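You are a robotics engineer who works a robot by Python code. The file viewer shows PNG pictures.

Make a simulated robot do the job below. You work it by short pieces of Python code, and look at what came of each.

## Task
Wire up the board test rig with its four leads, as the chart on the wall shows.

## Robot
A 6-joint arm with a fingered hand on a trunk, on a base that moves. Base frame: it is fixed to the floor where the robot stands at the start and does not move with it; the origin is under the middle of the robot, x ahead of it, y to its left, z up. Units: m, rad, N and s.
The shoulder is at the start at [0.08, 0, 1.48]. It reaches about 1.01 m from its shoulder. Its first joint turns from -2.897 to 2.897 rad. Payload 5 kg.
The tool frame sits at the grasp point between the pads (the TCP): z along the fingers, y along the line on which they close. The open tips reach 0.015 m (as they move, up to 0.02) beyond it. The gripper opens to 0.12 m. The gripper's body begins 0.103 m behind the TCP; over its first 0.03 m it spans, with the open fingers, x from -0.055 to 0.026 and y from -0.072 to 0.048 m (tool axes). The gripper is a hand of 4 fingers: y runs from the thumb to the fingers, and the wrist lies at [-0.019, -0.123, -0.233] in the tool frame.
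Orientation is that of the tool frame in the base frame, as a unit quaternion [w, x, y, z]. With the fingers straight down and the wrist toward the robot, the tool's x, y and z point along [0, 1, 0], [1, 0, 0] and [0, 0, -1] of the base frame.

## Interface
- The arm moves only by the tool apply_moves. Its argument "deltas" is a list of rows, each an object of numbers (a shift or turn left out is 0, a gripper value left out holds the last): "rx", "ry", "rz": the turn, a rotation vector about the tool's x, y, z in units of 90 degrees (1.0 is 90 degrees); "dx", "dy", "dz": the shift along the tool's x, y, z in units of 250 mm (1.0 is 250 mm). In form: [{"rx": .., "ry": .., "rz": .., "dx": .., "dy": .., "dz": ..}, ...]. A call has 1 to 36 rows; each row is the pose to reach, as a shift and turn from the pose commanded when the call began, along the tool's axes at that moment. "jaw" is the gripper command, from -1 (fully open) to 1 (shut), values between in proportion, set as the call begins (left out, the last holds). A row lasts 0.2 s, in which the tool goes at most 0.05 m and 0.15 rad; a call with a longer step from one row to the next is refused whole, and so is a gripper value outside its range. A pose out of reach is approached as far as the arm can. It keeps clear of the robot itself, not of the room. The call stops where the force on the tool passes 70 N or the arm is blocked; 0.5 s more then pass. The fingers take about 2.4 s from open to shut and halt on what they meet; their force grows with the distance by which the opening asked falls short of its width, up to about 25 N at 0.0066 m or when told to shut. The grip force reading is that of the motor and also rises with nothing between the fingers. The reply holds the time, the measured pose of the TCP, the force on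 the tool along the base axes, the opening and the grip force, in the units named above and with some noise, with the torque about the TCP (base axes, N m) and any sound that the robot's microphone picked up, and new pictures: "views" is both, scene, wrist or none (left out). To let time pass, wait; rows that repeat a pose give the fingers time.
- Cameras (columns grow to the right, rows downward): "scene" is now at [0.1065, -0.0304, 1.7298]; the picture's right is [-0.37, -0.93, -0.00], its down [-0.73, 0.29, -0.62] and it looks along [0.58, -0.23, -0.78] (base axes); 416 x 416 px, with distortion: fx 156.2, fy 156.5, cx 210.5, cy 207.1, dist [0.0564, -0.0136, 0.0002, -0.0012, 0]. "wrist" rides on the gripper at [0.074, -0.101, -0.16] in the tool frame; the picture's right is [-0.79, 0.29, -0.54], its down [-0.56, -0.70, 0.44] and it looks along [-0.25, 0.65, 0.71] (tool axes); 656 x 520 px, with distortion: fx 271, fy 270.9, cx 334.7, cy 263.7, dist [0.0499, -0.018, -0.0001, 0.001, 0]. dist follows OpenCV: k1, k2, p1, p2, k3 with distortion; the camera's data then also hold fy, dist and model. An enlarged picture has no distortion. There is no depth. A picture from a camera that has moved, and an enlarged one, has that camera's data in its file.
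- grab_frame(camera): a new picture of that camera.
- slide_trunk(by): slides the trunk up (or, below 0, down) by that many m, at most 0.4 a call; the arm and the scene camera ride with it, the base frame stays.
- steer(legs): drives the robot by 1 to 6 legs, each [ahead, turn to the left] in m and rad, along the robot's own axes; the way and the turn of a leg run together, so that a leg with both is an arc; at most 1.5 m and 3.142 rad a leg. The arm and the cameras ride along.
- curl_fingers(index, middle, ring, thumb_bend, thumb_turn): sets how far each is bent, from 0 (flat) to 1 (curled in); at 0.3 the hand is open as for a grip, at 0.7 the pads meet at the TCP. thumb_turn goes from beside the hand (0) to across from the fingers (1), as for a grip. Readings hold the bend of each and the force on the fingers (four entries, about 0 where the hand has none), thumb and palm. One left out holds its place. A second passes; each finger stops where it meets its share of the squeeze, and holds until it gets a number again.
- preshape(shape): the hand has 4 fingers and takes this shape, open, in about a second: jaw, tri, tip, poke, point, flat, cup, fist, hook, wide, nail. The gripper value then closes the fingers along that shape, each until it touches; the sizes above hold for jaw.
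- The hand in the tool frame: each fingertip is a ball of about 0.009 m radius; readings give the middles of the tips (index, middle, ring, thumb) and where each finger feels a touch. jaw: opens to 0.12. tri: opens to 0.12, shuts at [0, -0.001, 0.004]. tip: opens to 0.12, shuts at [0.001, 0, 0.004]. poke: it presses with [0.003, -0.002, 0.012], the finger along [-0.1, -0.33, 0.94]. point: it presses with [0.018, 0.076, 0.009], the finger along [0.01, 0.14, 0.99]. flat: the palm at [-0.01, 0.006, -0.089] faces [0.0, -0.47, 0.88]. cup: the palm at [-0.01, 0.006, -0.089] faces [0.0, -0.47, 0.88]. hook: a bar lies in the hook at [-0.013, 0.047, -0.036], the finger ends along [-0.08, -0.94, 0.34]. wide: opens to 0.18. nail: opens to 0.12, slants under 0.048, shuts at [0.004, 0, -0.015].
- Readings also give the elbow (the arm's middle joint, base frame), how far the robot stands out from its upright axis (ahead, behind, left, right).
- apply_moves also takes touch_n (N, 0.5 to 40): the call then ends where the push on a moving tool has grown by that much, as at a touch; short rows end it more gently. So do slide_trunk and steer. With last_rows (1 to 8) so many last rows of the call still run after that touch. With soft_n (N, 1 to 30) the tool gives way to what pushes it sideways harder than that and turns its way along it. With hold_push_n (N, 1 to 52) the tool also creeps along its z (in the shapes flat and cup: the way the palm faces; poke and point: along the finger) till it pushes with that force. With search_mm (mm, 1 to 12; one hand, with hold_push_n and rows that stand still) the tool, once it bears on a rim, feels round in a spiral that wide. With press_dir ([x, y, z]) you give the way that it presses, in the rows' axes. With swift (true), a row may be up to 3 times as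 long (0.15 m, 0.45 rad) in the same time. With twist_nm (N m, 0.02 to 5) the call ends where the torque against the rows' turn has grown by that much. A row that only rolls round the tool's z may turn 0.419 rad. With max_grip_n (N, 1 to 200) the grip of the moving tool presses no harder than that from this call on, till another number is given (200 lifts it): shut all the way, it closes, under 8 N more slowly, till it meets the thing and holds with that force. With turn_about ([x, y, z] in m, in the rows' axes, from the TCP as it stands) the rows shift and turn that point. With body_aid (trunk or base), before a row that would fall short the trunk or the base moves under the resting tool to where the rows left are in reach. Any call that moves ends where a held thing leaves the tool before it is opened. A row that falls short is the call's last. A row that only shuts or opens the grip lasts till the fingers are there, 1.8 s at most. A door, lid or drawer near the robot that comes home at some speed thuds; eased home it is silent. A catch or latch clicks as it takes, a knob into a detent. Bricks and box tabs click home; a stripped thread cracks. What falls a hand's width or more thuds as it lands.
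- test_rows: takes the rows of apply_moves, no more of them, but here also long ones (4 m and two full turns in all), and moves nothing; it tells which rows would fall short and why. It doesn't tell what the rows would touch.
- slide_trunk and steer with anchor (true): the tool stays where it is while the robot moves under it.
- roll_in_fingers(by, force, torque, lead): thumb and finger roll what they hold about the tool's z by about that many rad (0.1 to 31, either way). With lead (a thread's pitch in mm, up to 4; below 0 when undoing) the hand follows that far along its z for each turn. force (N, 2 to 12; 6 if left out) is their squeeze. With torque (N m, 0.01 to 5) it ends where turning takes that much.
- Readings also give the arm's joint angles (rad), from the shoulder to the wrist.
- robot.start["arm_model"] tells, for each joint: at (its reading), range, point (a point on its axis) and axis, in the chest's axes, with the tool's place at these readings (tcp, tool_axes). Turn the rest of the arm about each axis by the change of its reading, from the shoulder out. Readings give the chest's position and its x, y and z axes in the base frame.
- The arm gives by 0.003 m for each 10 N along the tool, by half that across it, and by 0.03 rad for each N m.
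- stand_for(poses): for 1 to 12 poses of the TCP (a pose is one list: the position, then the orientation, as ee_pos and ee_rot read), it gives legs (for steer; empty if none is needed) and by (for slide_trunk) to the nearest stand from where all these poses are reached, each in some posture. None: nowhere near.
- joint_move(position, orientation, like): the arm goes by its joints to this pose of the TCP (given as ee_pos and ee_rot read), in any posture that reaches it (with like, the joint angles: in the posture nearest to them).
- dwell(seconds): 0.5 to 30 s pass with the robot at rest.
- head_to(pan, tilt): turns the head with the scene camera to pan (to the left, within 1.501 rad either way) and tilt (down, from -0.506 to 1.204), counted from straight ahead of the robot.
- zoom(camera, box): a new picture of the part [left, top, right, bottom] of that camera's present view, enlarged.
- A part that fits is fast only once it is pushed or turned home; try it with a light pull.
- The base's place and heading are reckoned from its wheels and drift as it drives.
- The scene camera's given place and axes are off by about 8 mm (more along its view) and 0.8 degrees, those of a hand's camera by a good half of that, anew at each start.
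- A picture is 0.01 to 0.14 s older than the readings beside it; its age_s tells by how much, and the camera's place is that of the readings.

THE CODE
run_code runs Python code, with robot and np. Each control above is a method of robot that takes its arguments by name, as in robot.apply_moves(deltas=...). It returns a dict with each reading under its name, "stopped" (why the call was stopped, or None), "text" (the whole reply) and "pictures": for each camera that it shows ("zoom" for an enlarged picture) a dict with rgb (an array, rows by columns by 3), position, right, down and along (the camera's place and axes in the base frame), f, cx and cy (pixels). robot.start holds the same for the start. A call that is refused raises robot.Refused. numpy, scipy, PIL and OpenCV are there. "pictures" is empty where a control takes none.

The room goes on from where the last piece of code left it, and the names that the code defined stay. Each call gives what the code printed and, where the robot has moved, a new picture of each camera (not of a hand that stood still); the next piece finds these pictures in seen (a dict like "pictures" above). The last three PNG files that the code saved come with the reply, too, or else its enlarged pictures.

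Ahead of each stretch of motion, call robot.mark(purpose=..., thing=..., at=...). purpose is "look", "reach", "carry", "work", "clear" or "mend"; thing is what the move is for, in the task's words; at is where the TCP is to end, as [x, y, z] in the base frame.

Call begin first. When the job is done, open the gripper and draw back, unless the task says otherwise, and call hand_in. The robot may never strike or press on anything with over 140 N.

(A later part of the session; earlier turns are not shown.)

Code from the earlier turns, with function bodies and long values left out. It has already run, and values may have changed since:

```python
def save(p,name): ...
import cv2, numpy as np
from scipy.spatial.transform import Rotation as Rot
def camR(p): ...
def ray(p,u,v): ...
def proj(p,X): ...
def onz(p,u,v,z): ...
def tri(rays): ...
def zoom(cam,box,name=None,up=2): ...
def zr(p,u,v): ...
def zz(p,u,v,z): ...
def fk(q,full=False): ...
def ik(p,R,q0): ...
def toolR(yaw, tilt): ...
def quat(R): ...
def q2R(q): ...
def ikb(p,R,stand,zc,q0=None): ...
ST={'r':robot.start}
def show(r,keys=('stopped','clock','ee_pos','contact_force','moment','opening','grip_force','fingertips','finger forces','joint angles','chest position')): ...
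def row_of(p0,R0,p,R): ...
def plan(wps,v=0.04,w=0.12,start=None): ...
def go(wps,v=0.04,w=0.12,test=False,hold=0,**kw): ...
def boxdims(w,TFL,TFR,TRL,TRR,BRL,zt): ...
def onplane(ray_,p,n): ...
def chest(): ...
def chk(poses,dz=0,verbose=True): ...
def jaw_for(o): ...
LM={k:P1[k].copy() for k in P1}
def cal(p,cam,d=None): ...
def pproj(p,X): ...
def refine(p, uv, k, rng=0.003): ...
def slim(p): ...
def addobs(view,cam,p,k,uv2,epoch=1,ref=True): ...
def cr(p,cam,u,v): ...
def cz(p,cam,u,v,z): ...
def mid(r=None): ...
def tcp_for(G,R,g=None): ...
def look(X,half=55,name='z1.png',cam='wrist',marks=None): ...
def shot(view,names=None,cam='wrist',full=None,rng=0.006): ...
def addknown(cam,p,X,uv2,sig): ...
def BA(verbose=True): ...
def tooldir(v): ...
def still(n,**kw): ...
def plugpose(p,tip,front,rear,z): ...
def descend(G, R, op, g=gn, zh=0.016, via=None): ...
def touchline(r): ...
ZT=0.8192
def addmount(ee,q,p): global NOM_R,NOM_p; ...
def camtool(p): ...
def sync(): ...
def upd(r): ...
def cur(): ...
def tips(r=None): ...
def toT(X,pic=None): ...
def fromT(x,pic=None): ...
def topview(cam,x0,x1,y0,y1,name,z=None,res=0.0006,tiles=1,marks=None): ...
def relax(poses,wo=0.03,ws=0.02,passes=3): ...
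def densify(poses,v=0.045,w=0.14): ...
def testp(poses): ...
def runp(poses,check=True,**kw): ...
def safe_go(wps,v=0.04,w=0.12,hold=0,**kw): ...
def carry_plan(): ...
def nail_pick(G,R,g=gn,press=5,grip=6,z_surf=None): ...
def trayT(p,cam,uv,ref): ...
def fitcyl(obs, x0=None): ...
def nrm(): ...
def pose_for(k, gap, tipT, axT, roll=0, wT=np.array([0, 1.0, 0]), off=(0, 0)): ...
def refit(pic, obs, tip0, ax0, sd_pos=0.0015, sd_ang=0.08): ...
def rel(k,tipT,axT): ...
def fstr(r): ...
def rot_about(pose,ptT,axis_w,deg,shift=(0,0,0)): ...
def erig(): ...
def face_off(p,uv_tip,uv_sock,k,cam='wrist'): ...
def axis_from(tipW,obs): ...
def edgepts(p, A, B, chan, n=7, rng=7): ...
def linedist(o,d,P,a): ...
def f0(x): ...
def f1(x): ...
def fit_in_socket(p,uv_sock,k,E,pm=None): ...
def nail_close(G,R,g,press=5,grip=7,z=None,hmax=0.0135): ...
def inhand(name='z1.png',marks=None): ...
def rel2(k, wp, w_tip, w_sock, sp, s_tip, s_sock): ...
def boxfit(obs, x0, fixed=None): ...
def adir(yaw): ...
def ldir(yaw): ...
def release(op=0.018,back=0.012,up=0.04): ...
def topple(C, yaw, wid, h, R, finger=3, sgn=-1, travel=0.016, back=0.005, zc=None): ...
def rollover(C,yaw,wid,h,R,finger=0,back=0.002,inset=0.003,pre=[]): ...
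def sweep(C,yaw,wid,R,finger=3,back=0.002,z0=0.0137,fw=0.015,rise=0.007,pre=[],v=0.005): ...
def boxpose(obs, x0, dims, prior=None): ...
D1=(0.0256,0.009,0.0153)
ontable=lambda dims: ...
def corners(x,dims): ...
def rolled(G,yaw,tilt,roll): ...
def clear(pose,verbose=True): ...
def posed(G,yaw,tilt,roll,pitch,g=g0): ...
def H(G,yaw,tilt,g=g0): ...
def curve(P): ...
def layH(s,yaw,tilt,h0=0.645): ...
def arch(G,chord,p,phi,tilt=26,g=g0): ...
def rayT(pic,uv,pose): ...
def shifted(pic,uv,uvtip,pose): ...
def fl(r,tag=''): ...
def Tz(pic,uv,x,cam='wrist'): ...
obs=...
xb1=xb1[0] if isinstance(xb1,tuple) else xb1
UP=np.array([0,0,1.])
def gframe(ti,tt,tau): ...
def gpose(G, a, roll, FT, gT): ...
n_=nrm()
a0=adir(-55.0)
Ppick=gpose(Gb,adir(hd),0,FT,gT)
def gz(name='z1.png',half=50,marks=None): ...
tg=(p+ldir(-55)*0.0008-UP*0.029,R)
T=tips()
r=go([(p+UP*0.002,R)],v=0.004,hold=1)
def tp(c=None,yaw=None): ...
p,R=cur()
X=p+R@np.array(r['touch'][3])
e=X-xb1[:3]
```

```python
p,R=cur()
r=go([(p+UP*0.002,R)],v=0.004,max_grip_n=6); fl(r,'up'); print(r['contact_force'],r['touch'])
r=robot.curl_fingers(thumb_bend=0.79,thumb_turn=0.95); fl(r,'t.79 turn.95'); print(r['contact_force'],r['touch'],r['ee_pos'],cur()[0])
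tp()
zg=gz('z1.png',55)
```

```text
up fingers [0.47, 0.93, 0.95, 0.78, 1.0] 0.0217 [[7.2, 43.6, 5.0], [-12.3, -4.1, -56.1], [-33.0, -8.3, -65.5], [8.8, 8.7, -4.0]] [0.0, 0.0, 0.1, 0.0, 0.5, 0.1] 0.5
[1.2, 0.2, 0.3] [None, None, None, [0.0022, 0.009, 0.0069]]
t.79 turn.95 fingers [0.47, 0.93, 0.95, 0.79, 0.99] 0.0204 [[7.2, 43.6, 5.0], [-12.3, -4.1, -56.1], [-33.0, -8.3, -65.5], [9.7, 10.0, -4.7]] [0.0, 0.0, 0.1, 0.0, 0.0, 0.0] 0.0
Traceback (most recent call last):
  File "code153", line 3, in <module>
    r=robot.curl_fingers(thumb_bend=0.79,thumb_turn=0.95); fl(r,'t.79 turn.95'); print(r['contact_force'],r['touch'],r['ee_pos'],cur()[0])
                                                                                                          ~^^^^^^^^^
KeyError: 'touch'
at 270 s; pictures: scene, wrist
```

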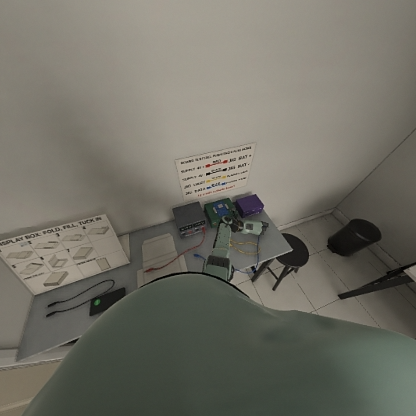

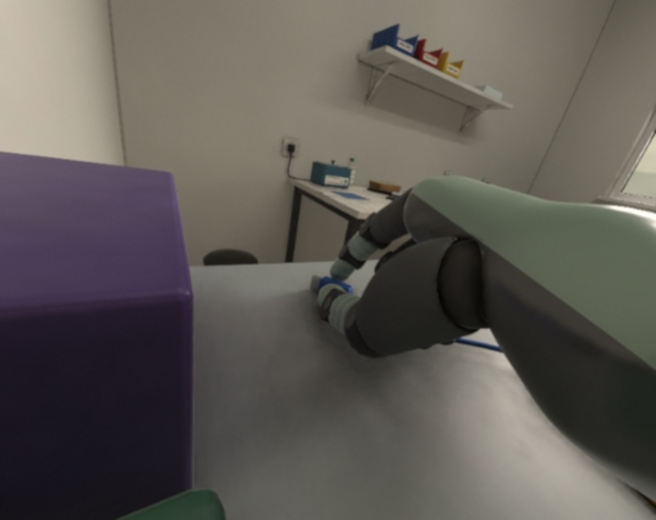

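```python
print(r['contact_force'],r['ee_pos'],cur()[0])
tp()
zg=gz('z1.png',55)
```

```text
[0.0, -0.2, 0.0] [0.7152, -0.8864, 0.8206] [ 0.7149 -0.886   0.8204]
index along 1.1 left -19.3 h 20.1
thumb along -6.6 left 14.3 h 13.8
at 270 s; pictures: z1.png
```

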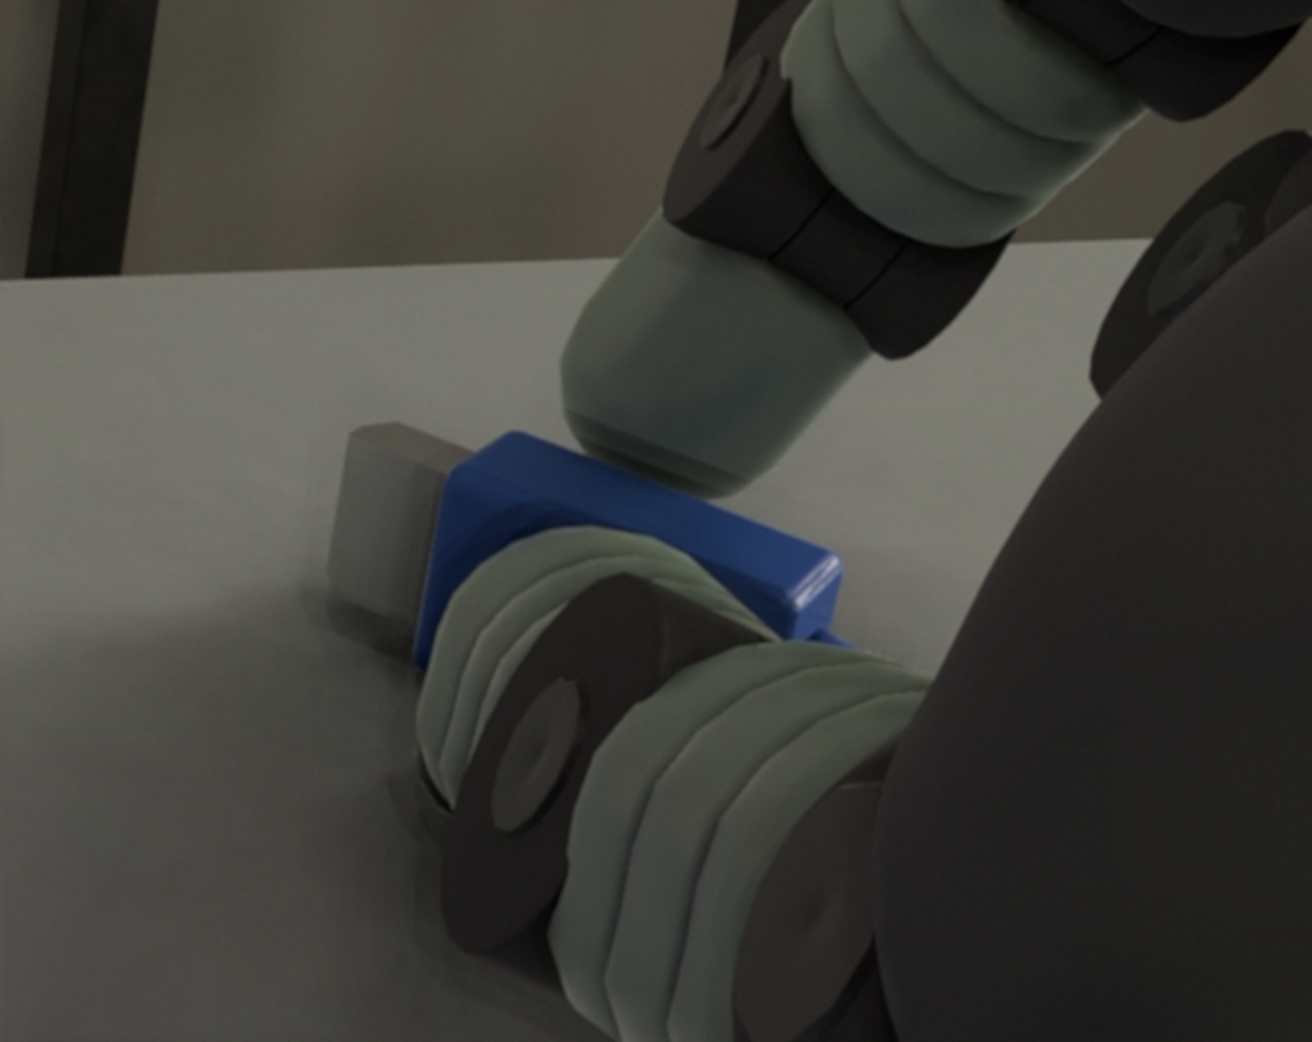

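```python
def axes6():
    r=ST['r']; q=np.array(r['joint angles']); am=robot.start['arm_model']
    return q
def jframes(q):
    am=robot.start['arm_model']; Rm=np.eye(3); t=np.zeros(3); out=[]
    for i in range(7):
        ax=np.array(am['axis'][i]); pt=np.array(am['point'][i])
        out.append((Rm@pt+t,Rm@ax))
        if np.linalg.norm(ax)<0.5: continue
        Ri=Rot.from_rotvec(ax/np.linalg.norm(ax)*(q[i]-am['at'][i])).as_matrix()
        t=Rm@(pt-Ri@pt)+t; Rm=Rm@Ri
    r=ST['r']; C=np.array(r['chest axes']).T; c=np.array(r['chest position'])
    return [(c+C@a,C@b) for a,b in out]
J=jframes(ST['r']['joint angles']); print(J[5],J[6],J[4])
w6,a6=J[5]
s=look(w6,22,'z2.png','scene',marks=[w6+a6*k for k in (-0.08,-0.04,0,0.04,0.08)])
```

```text
(array([ 0.7644, -0.6537,  0.936 ]), array([ 0.1362, -0.4072,  0.9032])) (array([ 0.7411, -0.7151,  0.9118]), array([-0.3325, -0.8775, -0.3455])) (array([ 0.5863, -0.5314,  1.018 ]), array([ 0.7708, -0.5291, -0.3549]))
at 270 s; pictures: z2.png
```

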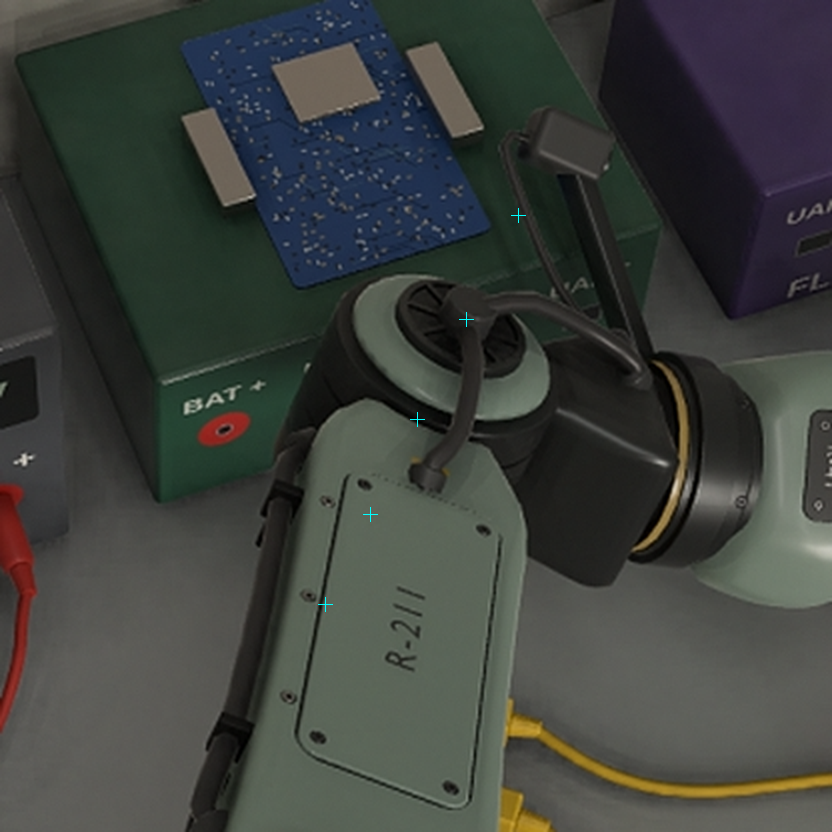

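```python
st_,zc_=chest()
print(ikb(*Ppick,st_,zc_))
def housing(P,dz=0,verbose=True):
    st_,zc_=chest()
    out=ikb(P[0],P[1],st_,zc_+dz); q=out[0]
    q7=list(q[:2])+[0]+list(q[2:]) if len(q)==6 else list(q)
    J=jframes(q7); w,a=J[5]; w=w+UP*dz
    u=np.cross(a,[1,0,0.]); u/=np.linalg.norm(u); v=np.cross(a,u)
    pts=np.array([w+a*s+0.036*(u*np.cos(t)+v*np.sin(t)) for s in np.linspace(-0.046,0.046,7) for t in np.linspace(0,6.283,24)])
    n=nrm(); e=erig() if callable(erig) else erig
    best=[]
    for k,lo,hi,top in (('4+',-0.14,0.025,0.94),('B+',-0.025,0.158,0.895),('FU',-0.025,0.125,0.89)):
        d=pts-LM[k]; dn=np.maximum(-(d@n),0); de=d@e; de=np.maximum(np.maximum(lo-de,de-hi),0); dzz=np.maximum(pts[:,2]-top,0)
        best.append(np.sqrt(dn**2+de**2+dzz**2).min())
    if verbose: print('wrist',w.round(3),'table %.0f'%((pts[:,2].min()-ZT)*1e3),'boxes',(np.array(best)*1e3).round(0))
    return min(best)
ti=np.array([0.0072,0.0350,0.0050]); tt=np.array([0.0097,0.0100,-0.0047])
for tau in (24,28):
    FT,gT=gframe(ti,tt,tau)
    for hd in (-55,-51,-48,-45):
        G=xb1[:3]-0.003*a0; G[2]=ZT+0.012
        P=gpose(G,adir(hd),1.5,FT,gT); print(tau,hd,end=' '); housing(P); chk([P])
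```

```text
(array([ 0.5656,  0.452 ,  0.    ,  0.7224,  1.82  ,  1.2219, -0.7451]), np.float64(1.2156083790813145e-08))
24 -55 wrist [ 0.818 -0.69   0.968] table 90 boxes [ 70.  15. 110.]
n 1 worst 0.0 min [ 0.56  0.71  0.38 -1.12 -1.37  2.5 ] max [ 0.56  0.71  0.38 -1.12 -1.37  2.5 ] end [ 0.56  0.71  0.38 -1.12 -1.37  2.5 ]
24 -51 wrist [ 0.802 -0.683  0.968] table 90 boxes [ 66.  18. 117.]
n 1 worst 0.0 min [ 0.57  0.59  0.61 -1.12 -1.36  2.36] max [ 0.57  0.59  0.61 -1.12 -1.36  2.36] end [ 0.57  0.59  0.61 -1.12 -1.36  2.36]
24 -48 wrist [ 0.791 -0.678  0.968] table 91 boxes [ 66.  22. 123.]
n 1 worst 0.0 min [ 0.57  0.53  0.72 -1.13 -1.33  2.29] max [ 0.57  0.53  0.72 -1.13 -1.33  2.29] end [ 0.57  0.53  0.72 -1.13 -1.33  2.29]
24 -45 wrist [ 0.779 -0.674  0.968] table 91 boxes [ 68.  28. 128.]
n 1 worst 0.0 min [ 0.58  0.47  0.81 -1.13 -1.29  2.23] max [ 0.58  0.47  0.81 -1.13 -1.29  2.23] end [ 0.58  0.47  0.81 -1.13 -1.29  2.23]
28 -55 wrist [ 0.813 -0.682  0.96 ] table 82 boxes [ 63.   8. 111.]
n 1 worst 0.0 min [ 0.56  0.68  0.41 -1.15 -1.36  2.56] max [ 0.56  0.68  0.41 -1.15 -1.36  2.56] end [ 0.56  0.68  0.41 -1.15 -1.36  2.56]
28 -51 wrist [ 0.797 -0.676  0.96 ] table 82 boxes [ 61.  12. 119.]
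n 1 worst 0.0 min [ 0.56  0.56  0.63 -1.15 -1.34  2.44] max [ 0.56  0.56  0.63 -1.15 -1.34  2.44] end [ 0.56  0.56  0.63 -1.15 -1.34  2.44]
28 -48 wrist [ 0.785 -0.671  0.96 ] table 83 boxes [ 63.  19. 125.]
n 1 worst 0.0 min [ 0.57  0.5   0.73 -1.16 -1.31  2.37] max [ 0.57  0.5   0.73 -1.16 -1.31  2.37] end [ 0.57  0.5   0.73 -1.16 -1.31  2.37]
28 -45 wrist [ 0.773 -0.668  0.96 ] table 83 boxes [ 66.  27. 132.]
n 1 worst 0.0 min [ 0.58  0.45  0.82 -1.16 -1.27  2.31] max [ 0.58  0.45  0.82 -1.16 -1.27  2.31] end [ 0.58  0.45  0.82 -1.16 -1.27  2.31]
at 270 s; pictures: none, as the robot has not moved
```

```python
ob3=[(zg,'wrist',(515,428),(1,-1,1)),(zg,'wrist',(449,468),(1,1,1)),(zg,'wrist',(411,668),(1,1,-1)),(zg,'wrist',(848,559),(-1,-1,1)),(zg,'wrist',(787,603),(-1,1,1))]
xx3,_=boxpose(ob3,xb1,D1,ontable(D1))
xx4,_=boxpose(obs+ob3,xb1,D1,ontable(D1))
print(xx4)
FT,gT=gframe(ti,tt,28)
cB=xx4[:3].copy(); ywB=np.degrees(xx4[3])
G=cB-0.003*adir(ywB)+ldir(ywB)*0.0006; G[2]=ZT+0.0127
Pp=gpose(G,adir(-51),1.5,FT,gT)
print(testp(plan([Pp],v=0.005,w=0.05)))
r=go([Pp],v=0.005,w=0.05,hold=1); fl(r,'level'); print(r['contact_force'],r.get('touch')); tp(cB,ywB)
zh=gz('z1.png',45)
```

```text
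centre [ 0.7021 -0.9098] z-ZT 7.9 yaw,pitch,roll [-61.6  -0.9   0.7] rms 0.18
centre [ 0.707  -0.9061] z-ZT 10.3 yaw,pitch,roll [-57.5  -0.2   1.6] rms 3.32
[ 0.707  -0.9061  0.8295 -1.0032 -0.0027  0.0274]
every row is in reach
level fingers [0.47, 0.93, 0.95, 0.79, 0.99] 0.0203 [[7.2, 43.6, 5.0], [-12.3, -4.1, -56.1], [-33.0, -8.3, -65.5], [9.7, 10.0, -4.7]] [0.0, 0.0, 0.0, 0.0, 1.2, 0.1] 0.7
[0.8, 0.2, 1.3] [None, None, None, [0.0037, 0.0107, 0.0074]]
index along -0.6 left -19.3 h 15.2
thumb along -3.7 left 15.5 h 13.0
at 271 s; pictures: scene, wrist, z1.png
```

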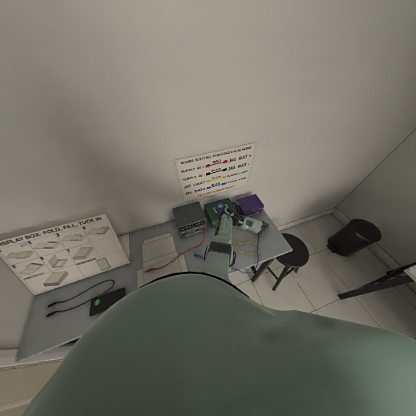

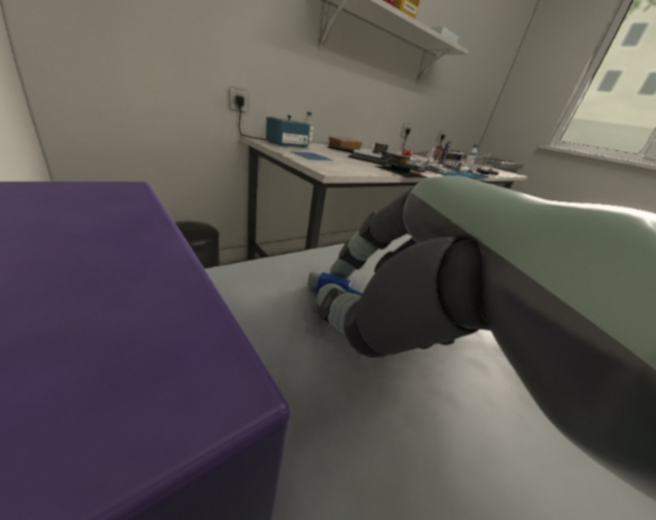

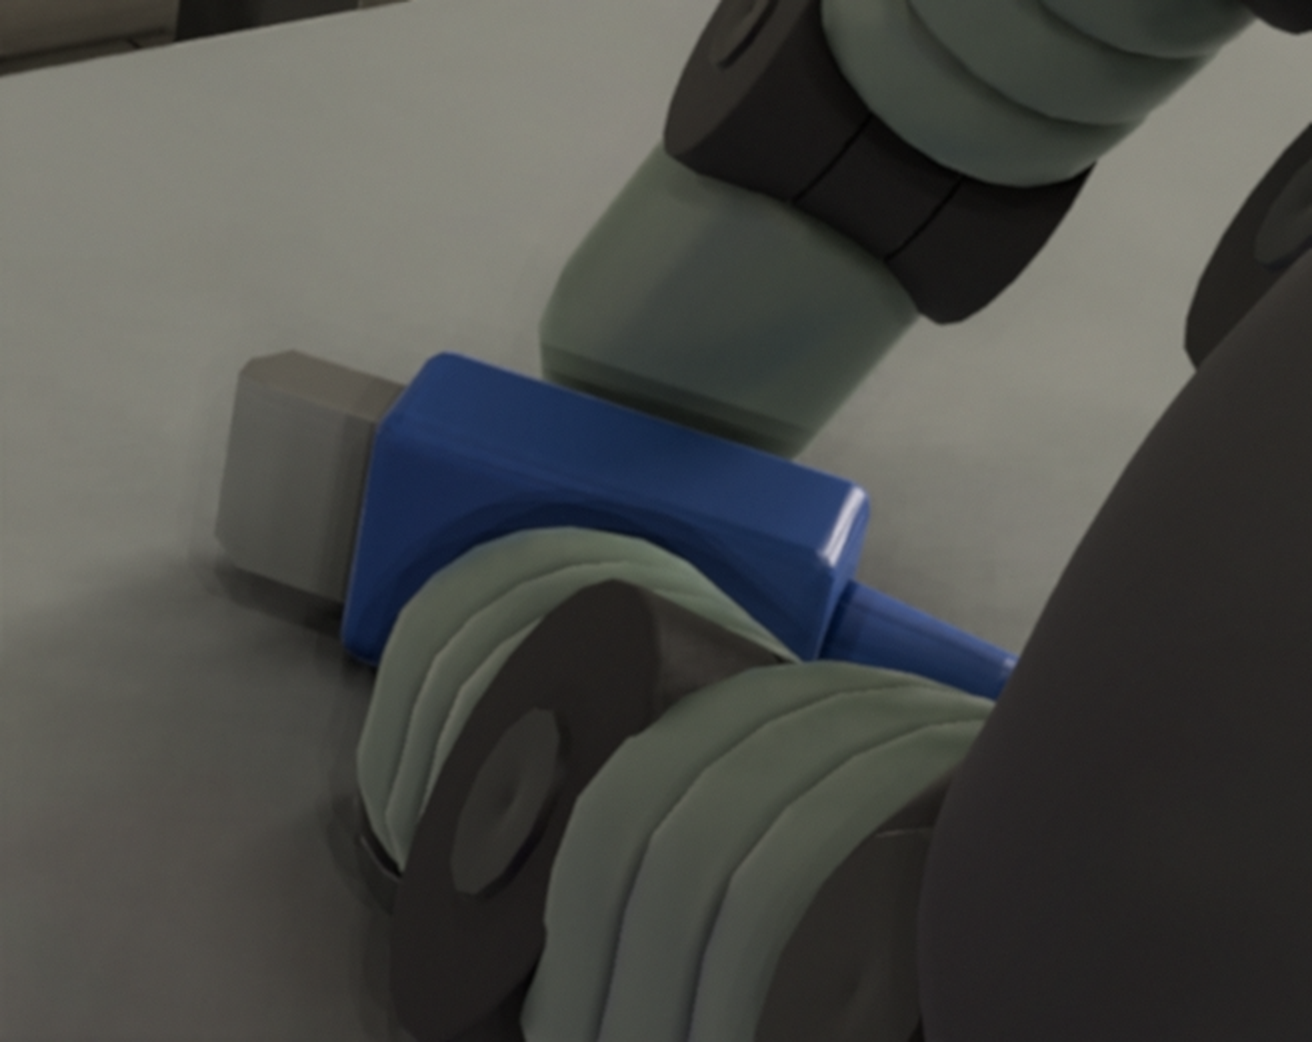

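```python
ob4=[(zh,'wrist',(437,347),(1,-1,1)),(zh,'wrist',(379,420),(1,1,1)),(zh,'wrist',(338,658),(1,1,-1)),(zh,'wrist',(875,485),(-1,-1,1)),(zh,'wrist',(833,565),(-1,1,1))]
xx5,_=boxpose(ob4,xx3,D1,ontable(D1))
xx6,_=boxpose(ob4+ob3,xx3,D1,ontable(D1))
tp(xx5[:3],np.degrees(xx5[3]))
p,R=cur(); f=np.array(ST['r']['fingertips'])
zh2=gz('z1.png',45,marks=[p+R@f[0],p+R@f[3],p+R@np.array(ST['r']['touch'][3])])
```

```text
centre [ 0.703  -0.9093] z-ZT 7.9 yaw,pitch,roll [-60.   -0.7   1.3] rms 0.17
centre [ 0.7026 -0.9094] z-ZT 8.0 yaw,pitch,roll [-60.9  -0.9   1. ] rms 0.63
index along -0.5 left -14.3 h 15.2
thumb along -5.2 left 20.4 h 13.0
at 271 s; pictures: z1.png
```

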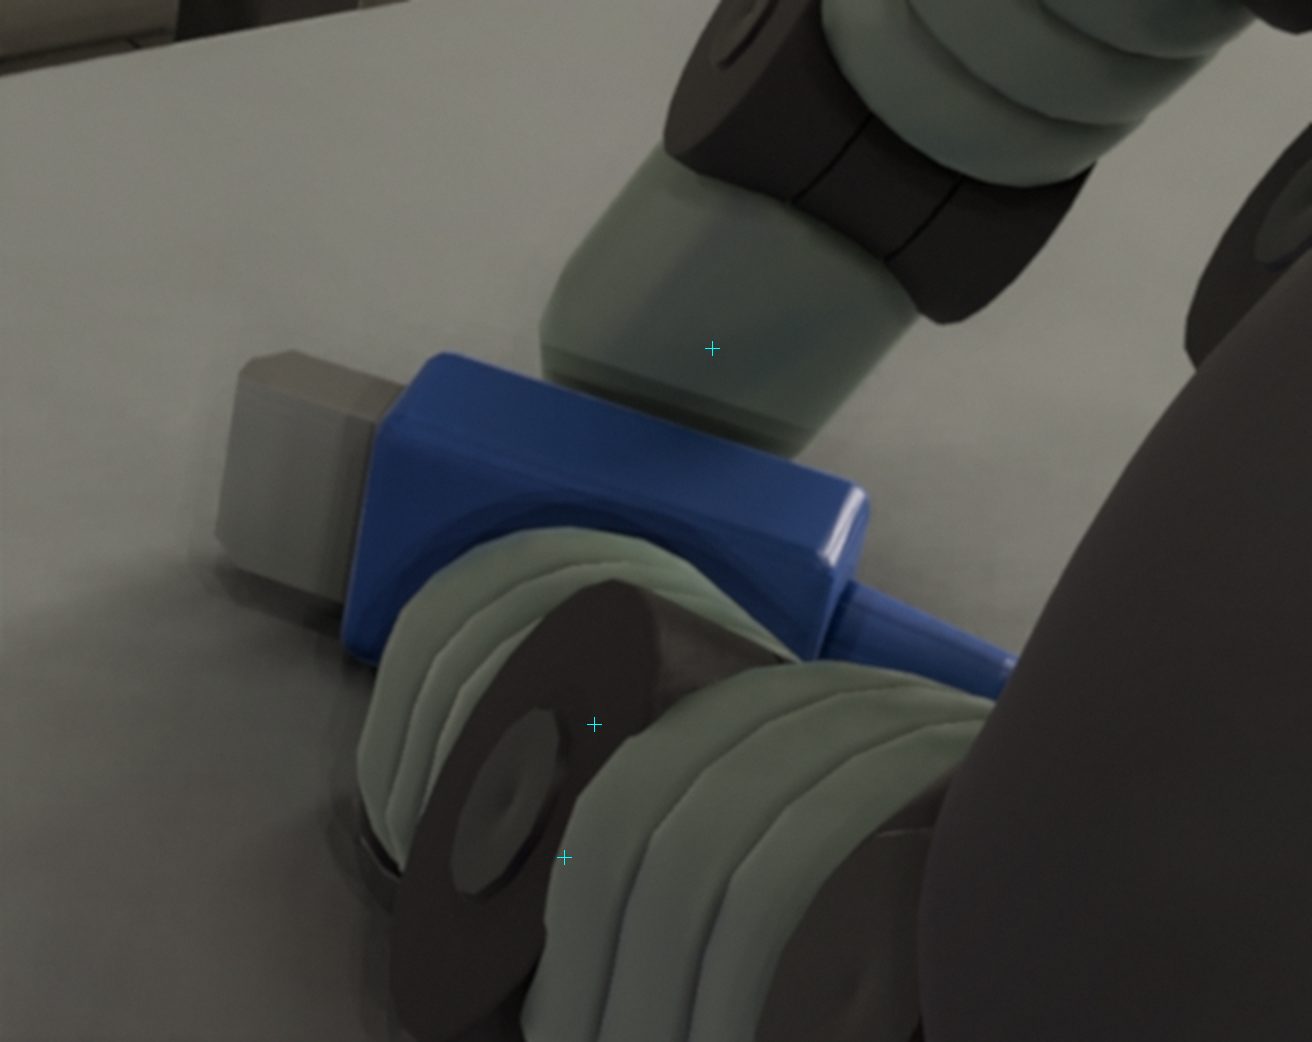

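```python
r=robot.curl_fingers(index=0.565); fl(r,'close'); print(r['contact_force'],r.get('touch'))
tp(xx5[:3],np.degrees(xx5[3]))
zi=gz('z1.png',45)
```

```text
close fingers [0.53, 0.93, 0.95, 0.8, 0.98] 0.0117 [[8.4, 35.1, 5.0], [-12.3, -4.1, -56.1], [-33.0, -8.3, -65.5], [10.5, 10.9, -4.2]] [1.4, 0.0, 0.1, 0.0, 1.5, 0.0] 1.3
[-0.1, 0.7, 0.1] [[0.0092, 0.0288, 0.0036], None, None, [0.0096, 0.0196, -0.002]]
index along -1.6 left -5.8 h 12.1
thumb along -5.8 left 19.8 h 12.5
at 273 s; pictures: scene, wrist, z1.png
```

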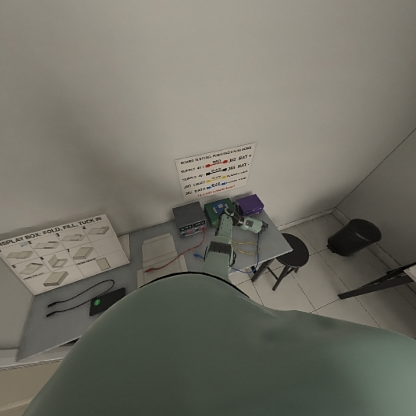

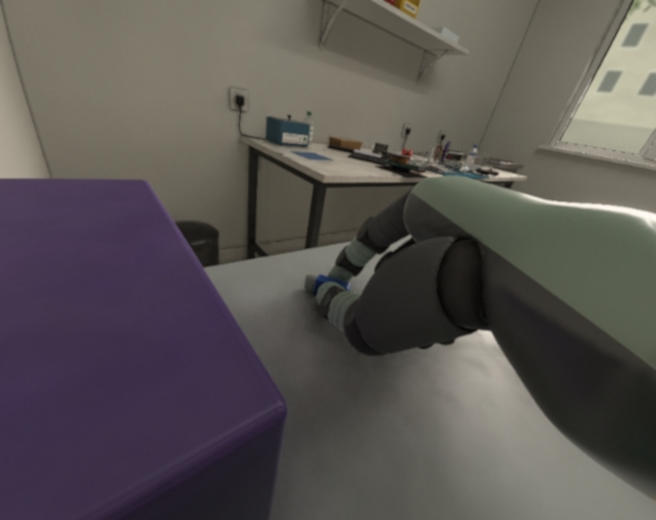

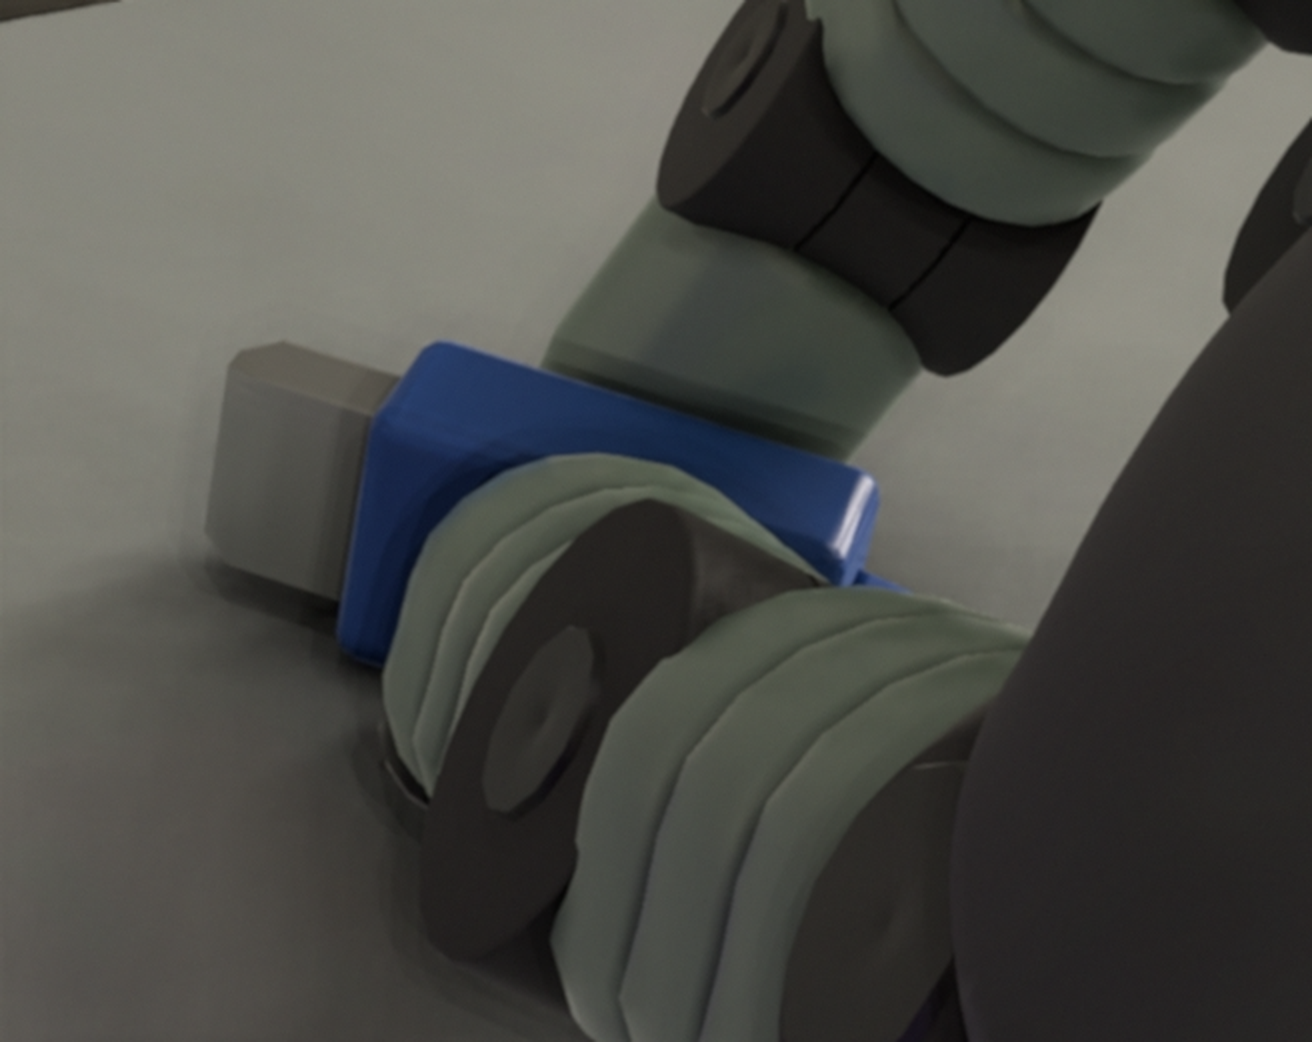

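```python
r=robot.curl_fingers(index=0.60); fl(r,'close2'); print(r['contact_force'],r.get('touch'))
zj=gz('z1.png',45)
```

```text
close2 fingers [0.53, 0.93, 0.95, 0.8, 0.98] 0.0116 [[8.1, 33.9, 6.3], [-12.3, -4.1, -56.1], [-33.0, -8.3, -65.5], [13.7, 10.2, -5.0]] [1.3, 0.0, 0.0, 0.0, 1.4, 0.0] 1.1
[0.4, 0.6, 1.5] [[0.0093, 0.0275, 0.0018], None, None, [0.0104, 0.0177, -0.0024]]
at 274 s; pictures: scene, wrist, z1.png
```

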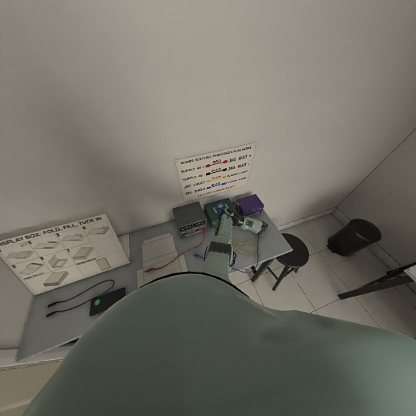

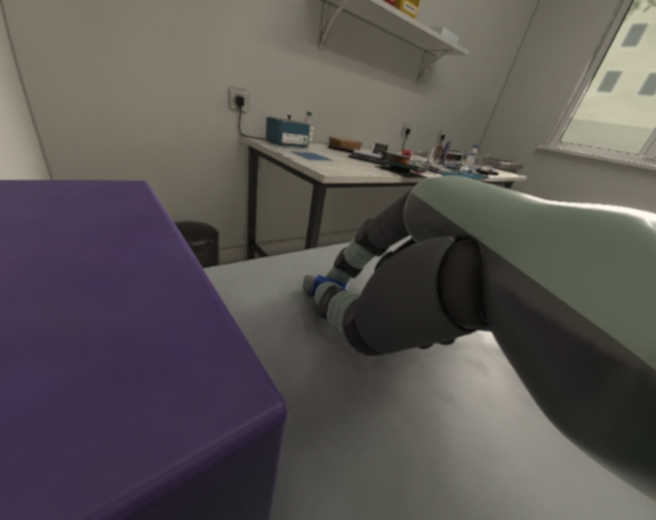

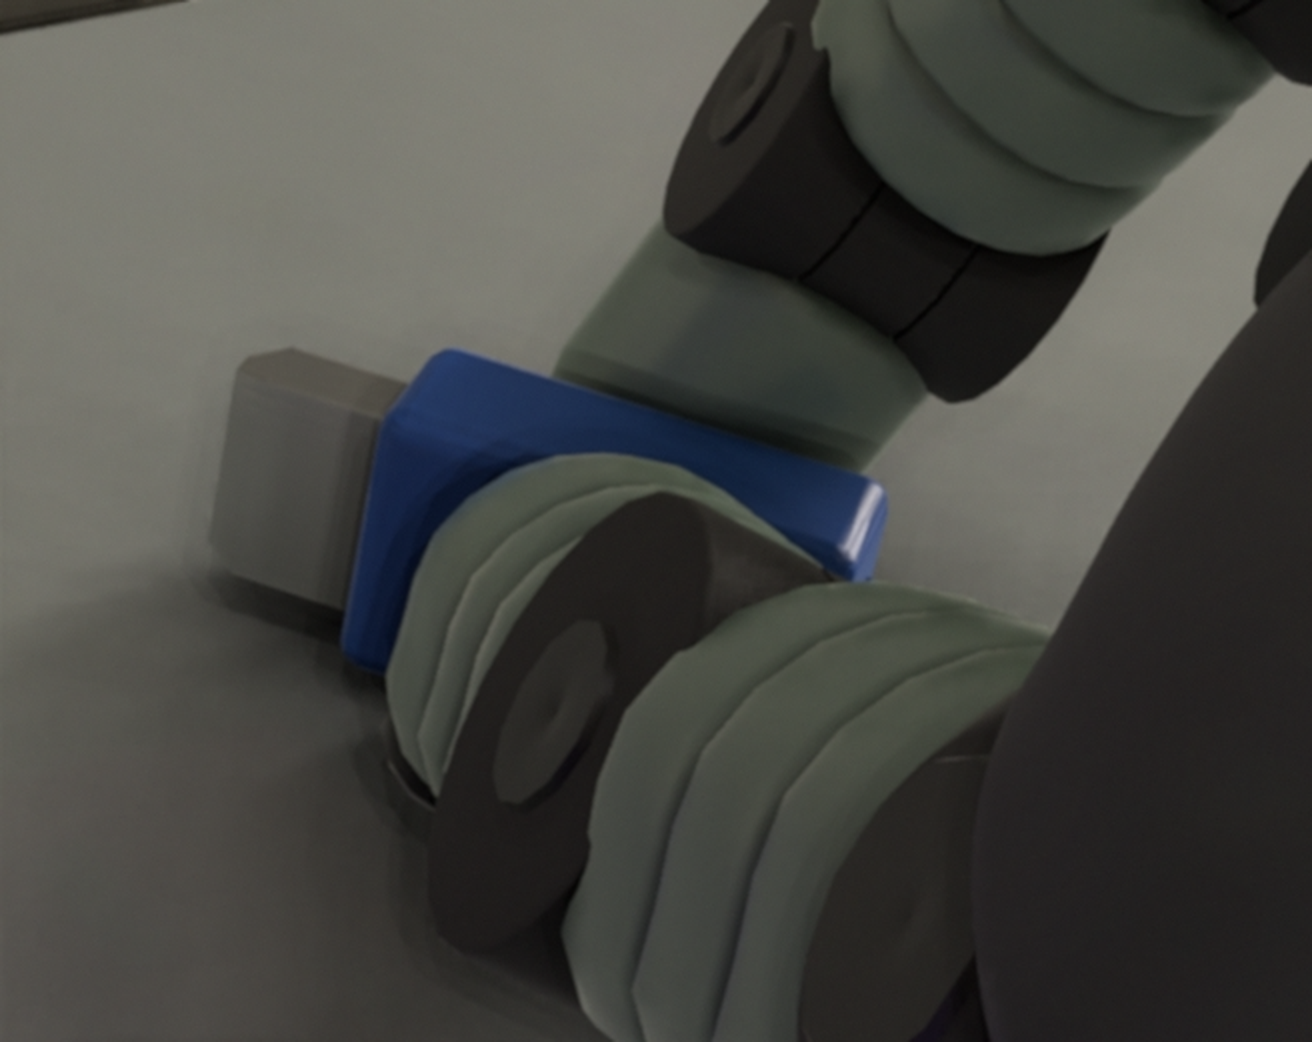

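```python
r=still(3,max_grip_n=16); fl(r,'g16'); print(r['contact_force'],r.get('touch'))
if r['finger forces'][0]<2.5:
    r=robot.curl_fingers(index=0.60); fl(r,'close3'); print(r['contact_force'],r.get('touch'))
zk=gz('z1.png',45)
```

```text
g16 fingers [0.54, 0.93, 0.95, 0.77, 0.98] 0.0124 [[7.8, 32.2, 6.2], [-12.3, -4.1, -56.1], [-33.0, -8.3, -65.5], [12.6, 7.3, -4.6]] [0.5, 0.1, 0.0, 0.1, 3.3, 0.0] 1.8
[-0.7, 0.8, 2.6] [[0.0102, 0.0256, 0.0037], None, None, [0.0081, 0.0087, 0.0069]]
close3 fingers [0.56, 0.93, 0.95, 0.76, 0.97] 0.0105 [[7.7, 28.1, 5.6], [-12.3, -4.1, -56.1], [-33.0, -8.3, -65.5], [13.6, 5.8, -4.5]] [3.1, 0.0, 0.0, 0.0, 5.2, 0.0] 4.1
[-1.2, -0.2, 2.1] [[0.0096, 0.0226, 0.0041], None, None, [0.0097, 0.0096, 0.0034]]
at 276 s; pictures: scene, wrist, z1.png
```

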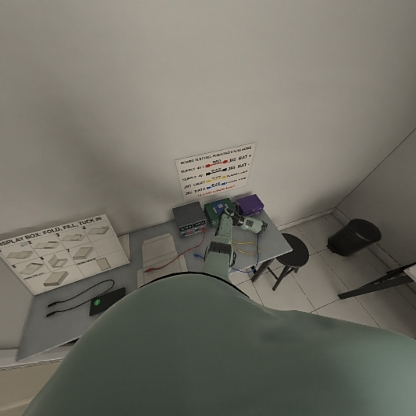

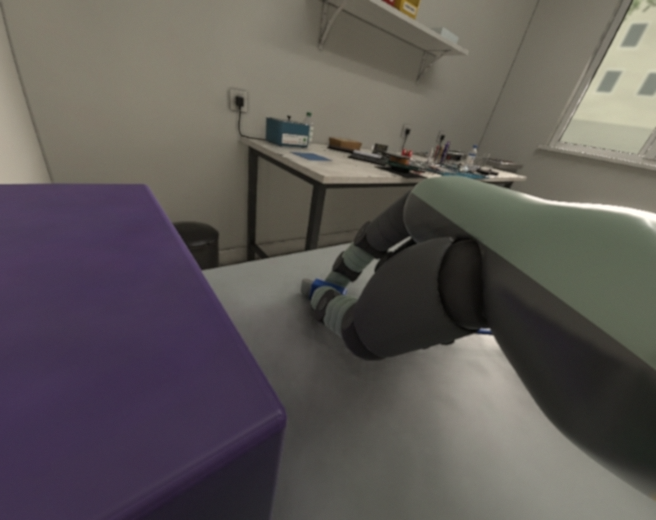

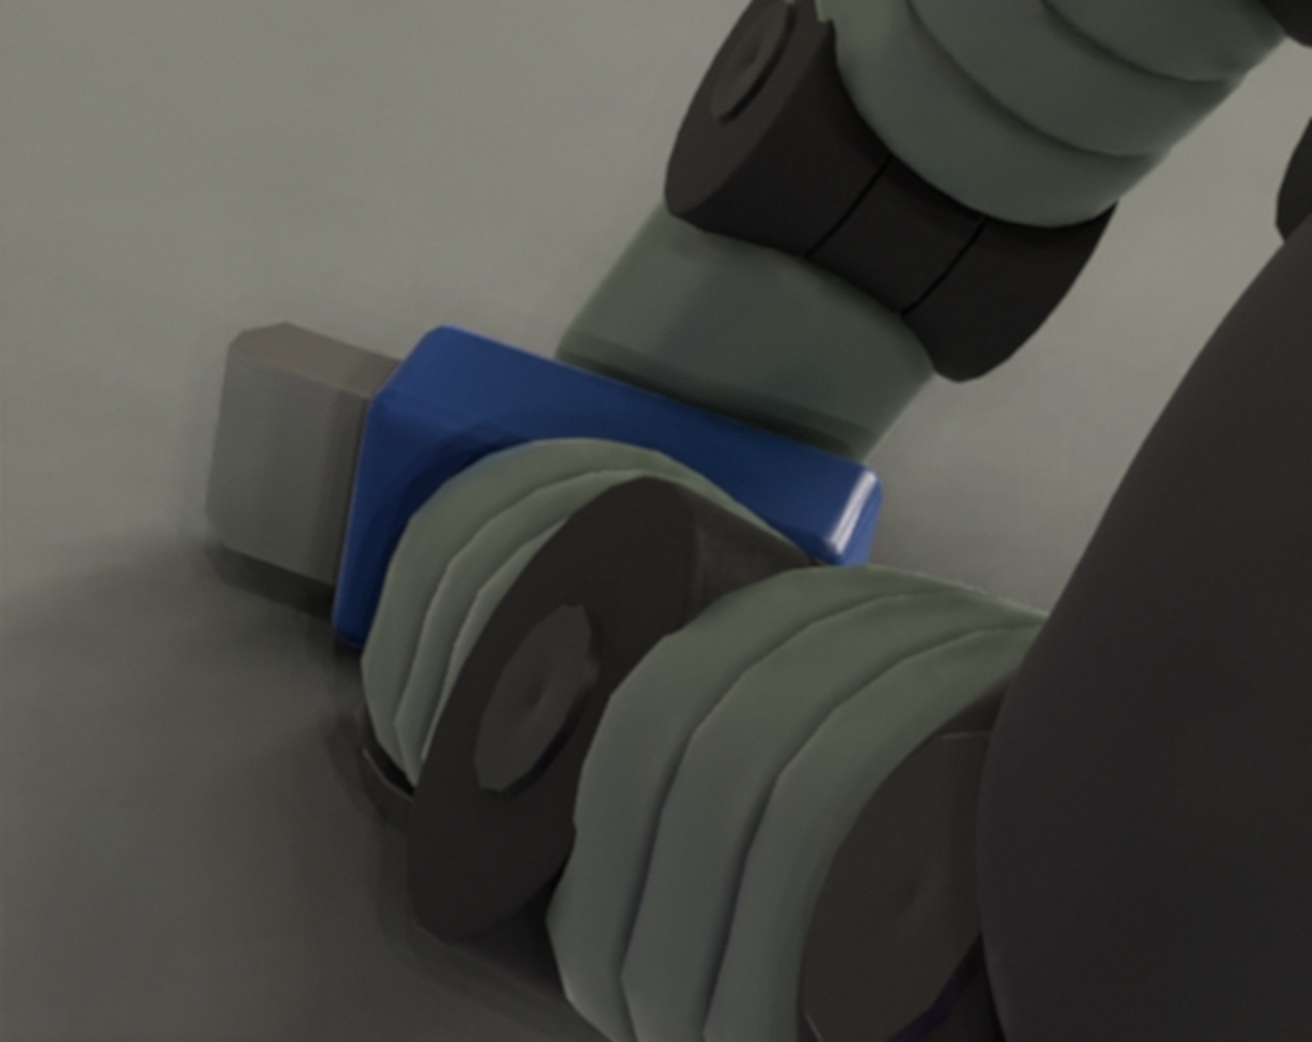

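```python
p,R=cur()
Pins=gpose(LM['PH']-n_*0.016,n_,90,FT,gT)
robot.mark(purpose='carry',thing='blue lead, wide plug to FLASHER PHONE',at=list(map(float,Pins[0])))
r=go([(p+UP*0.008,R)],v=0.003); fl(r,'lift'); print(r['contact_force'],r.get('touch'))
zl=gz('z1.png',45)
r=robot.curl_fingers(thumb_bend=0.84); fl(r,'t.84'); print(r['contact_force'],r.get('touch'))
zm=gz('z2.png',45)
```

```text
lift fingers [0.54, 0.93, 0.95, 0.76, 0.99] 0.0095 [[8.1, 31.6, 6.3], [-12.3, -4.1, -56.1], [-33.0, -8.3, -65.5], [10.2, 9.1, -3.6]] [6.6, 0.1, 0.0, 0.0, 6.6, 0.0] 6.7
[-0.7, 0.1, -0.2] [[0.0081, 0.0254, 0.0042], None, None, [0.0098, 0.0168, -0.0004]]
t.84 fingers [0.54, 0.93, 0.95, 0.79, 0.97] 0.0097 [[7.9, 32.3, 6.1], [-12.3, -4.1, -56.1], [-33.0, -8.3, -65.5], [13.9, 10.0, -5.3]] [5.1, 0.0, 0.0, 0.0, 5.1, 0.0] 4.9
[0.4, 0.7, -0.1] [[0.0107, 0.0278, -0.0003], None, None, [0.0119, 0.0169, -0.0013]]
at 278 s; pictures: scene, wrist, z1.png, z2.png
```

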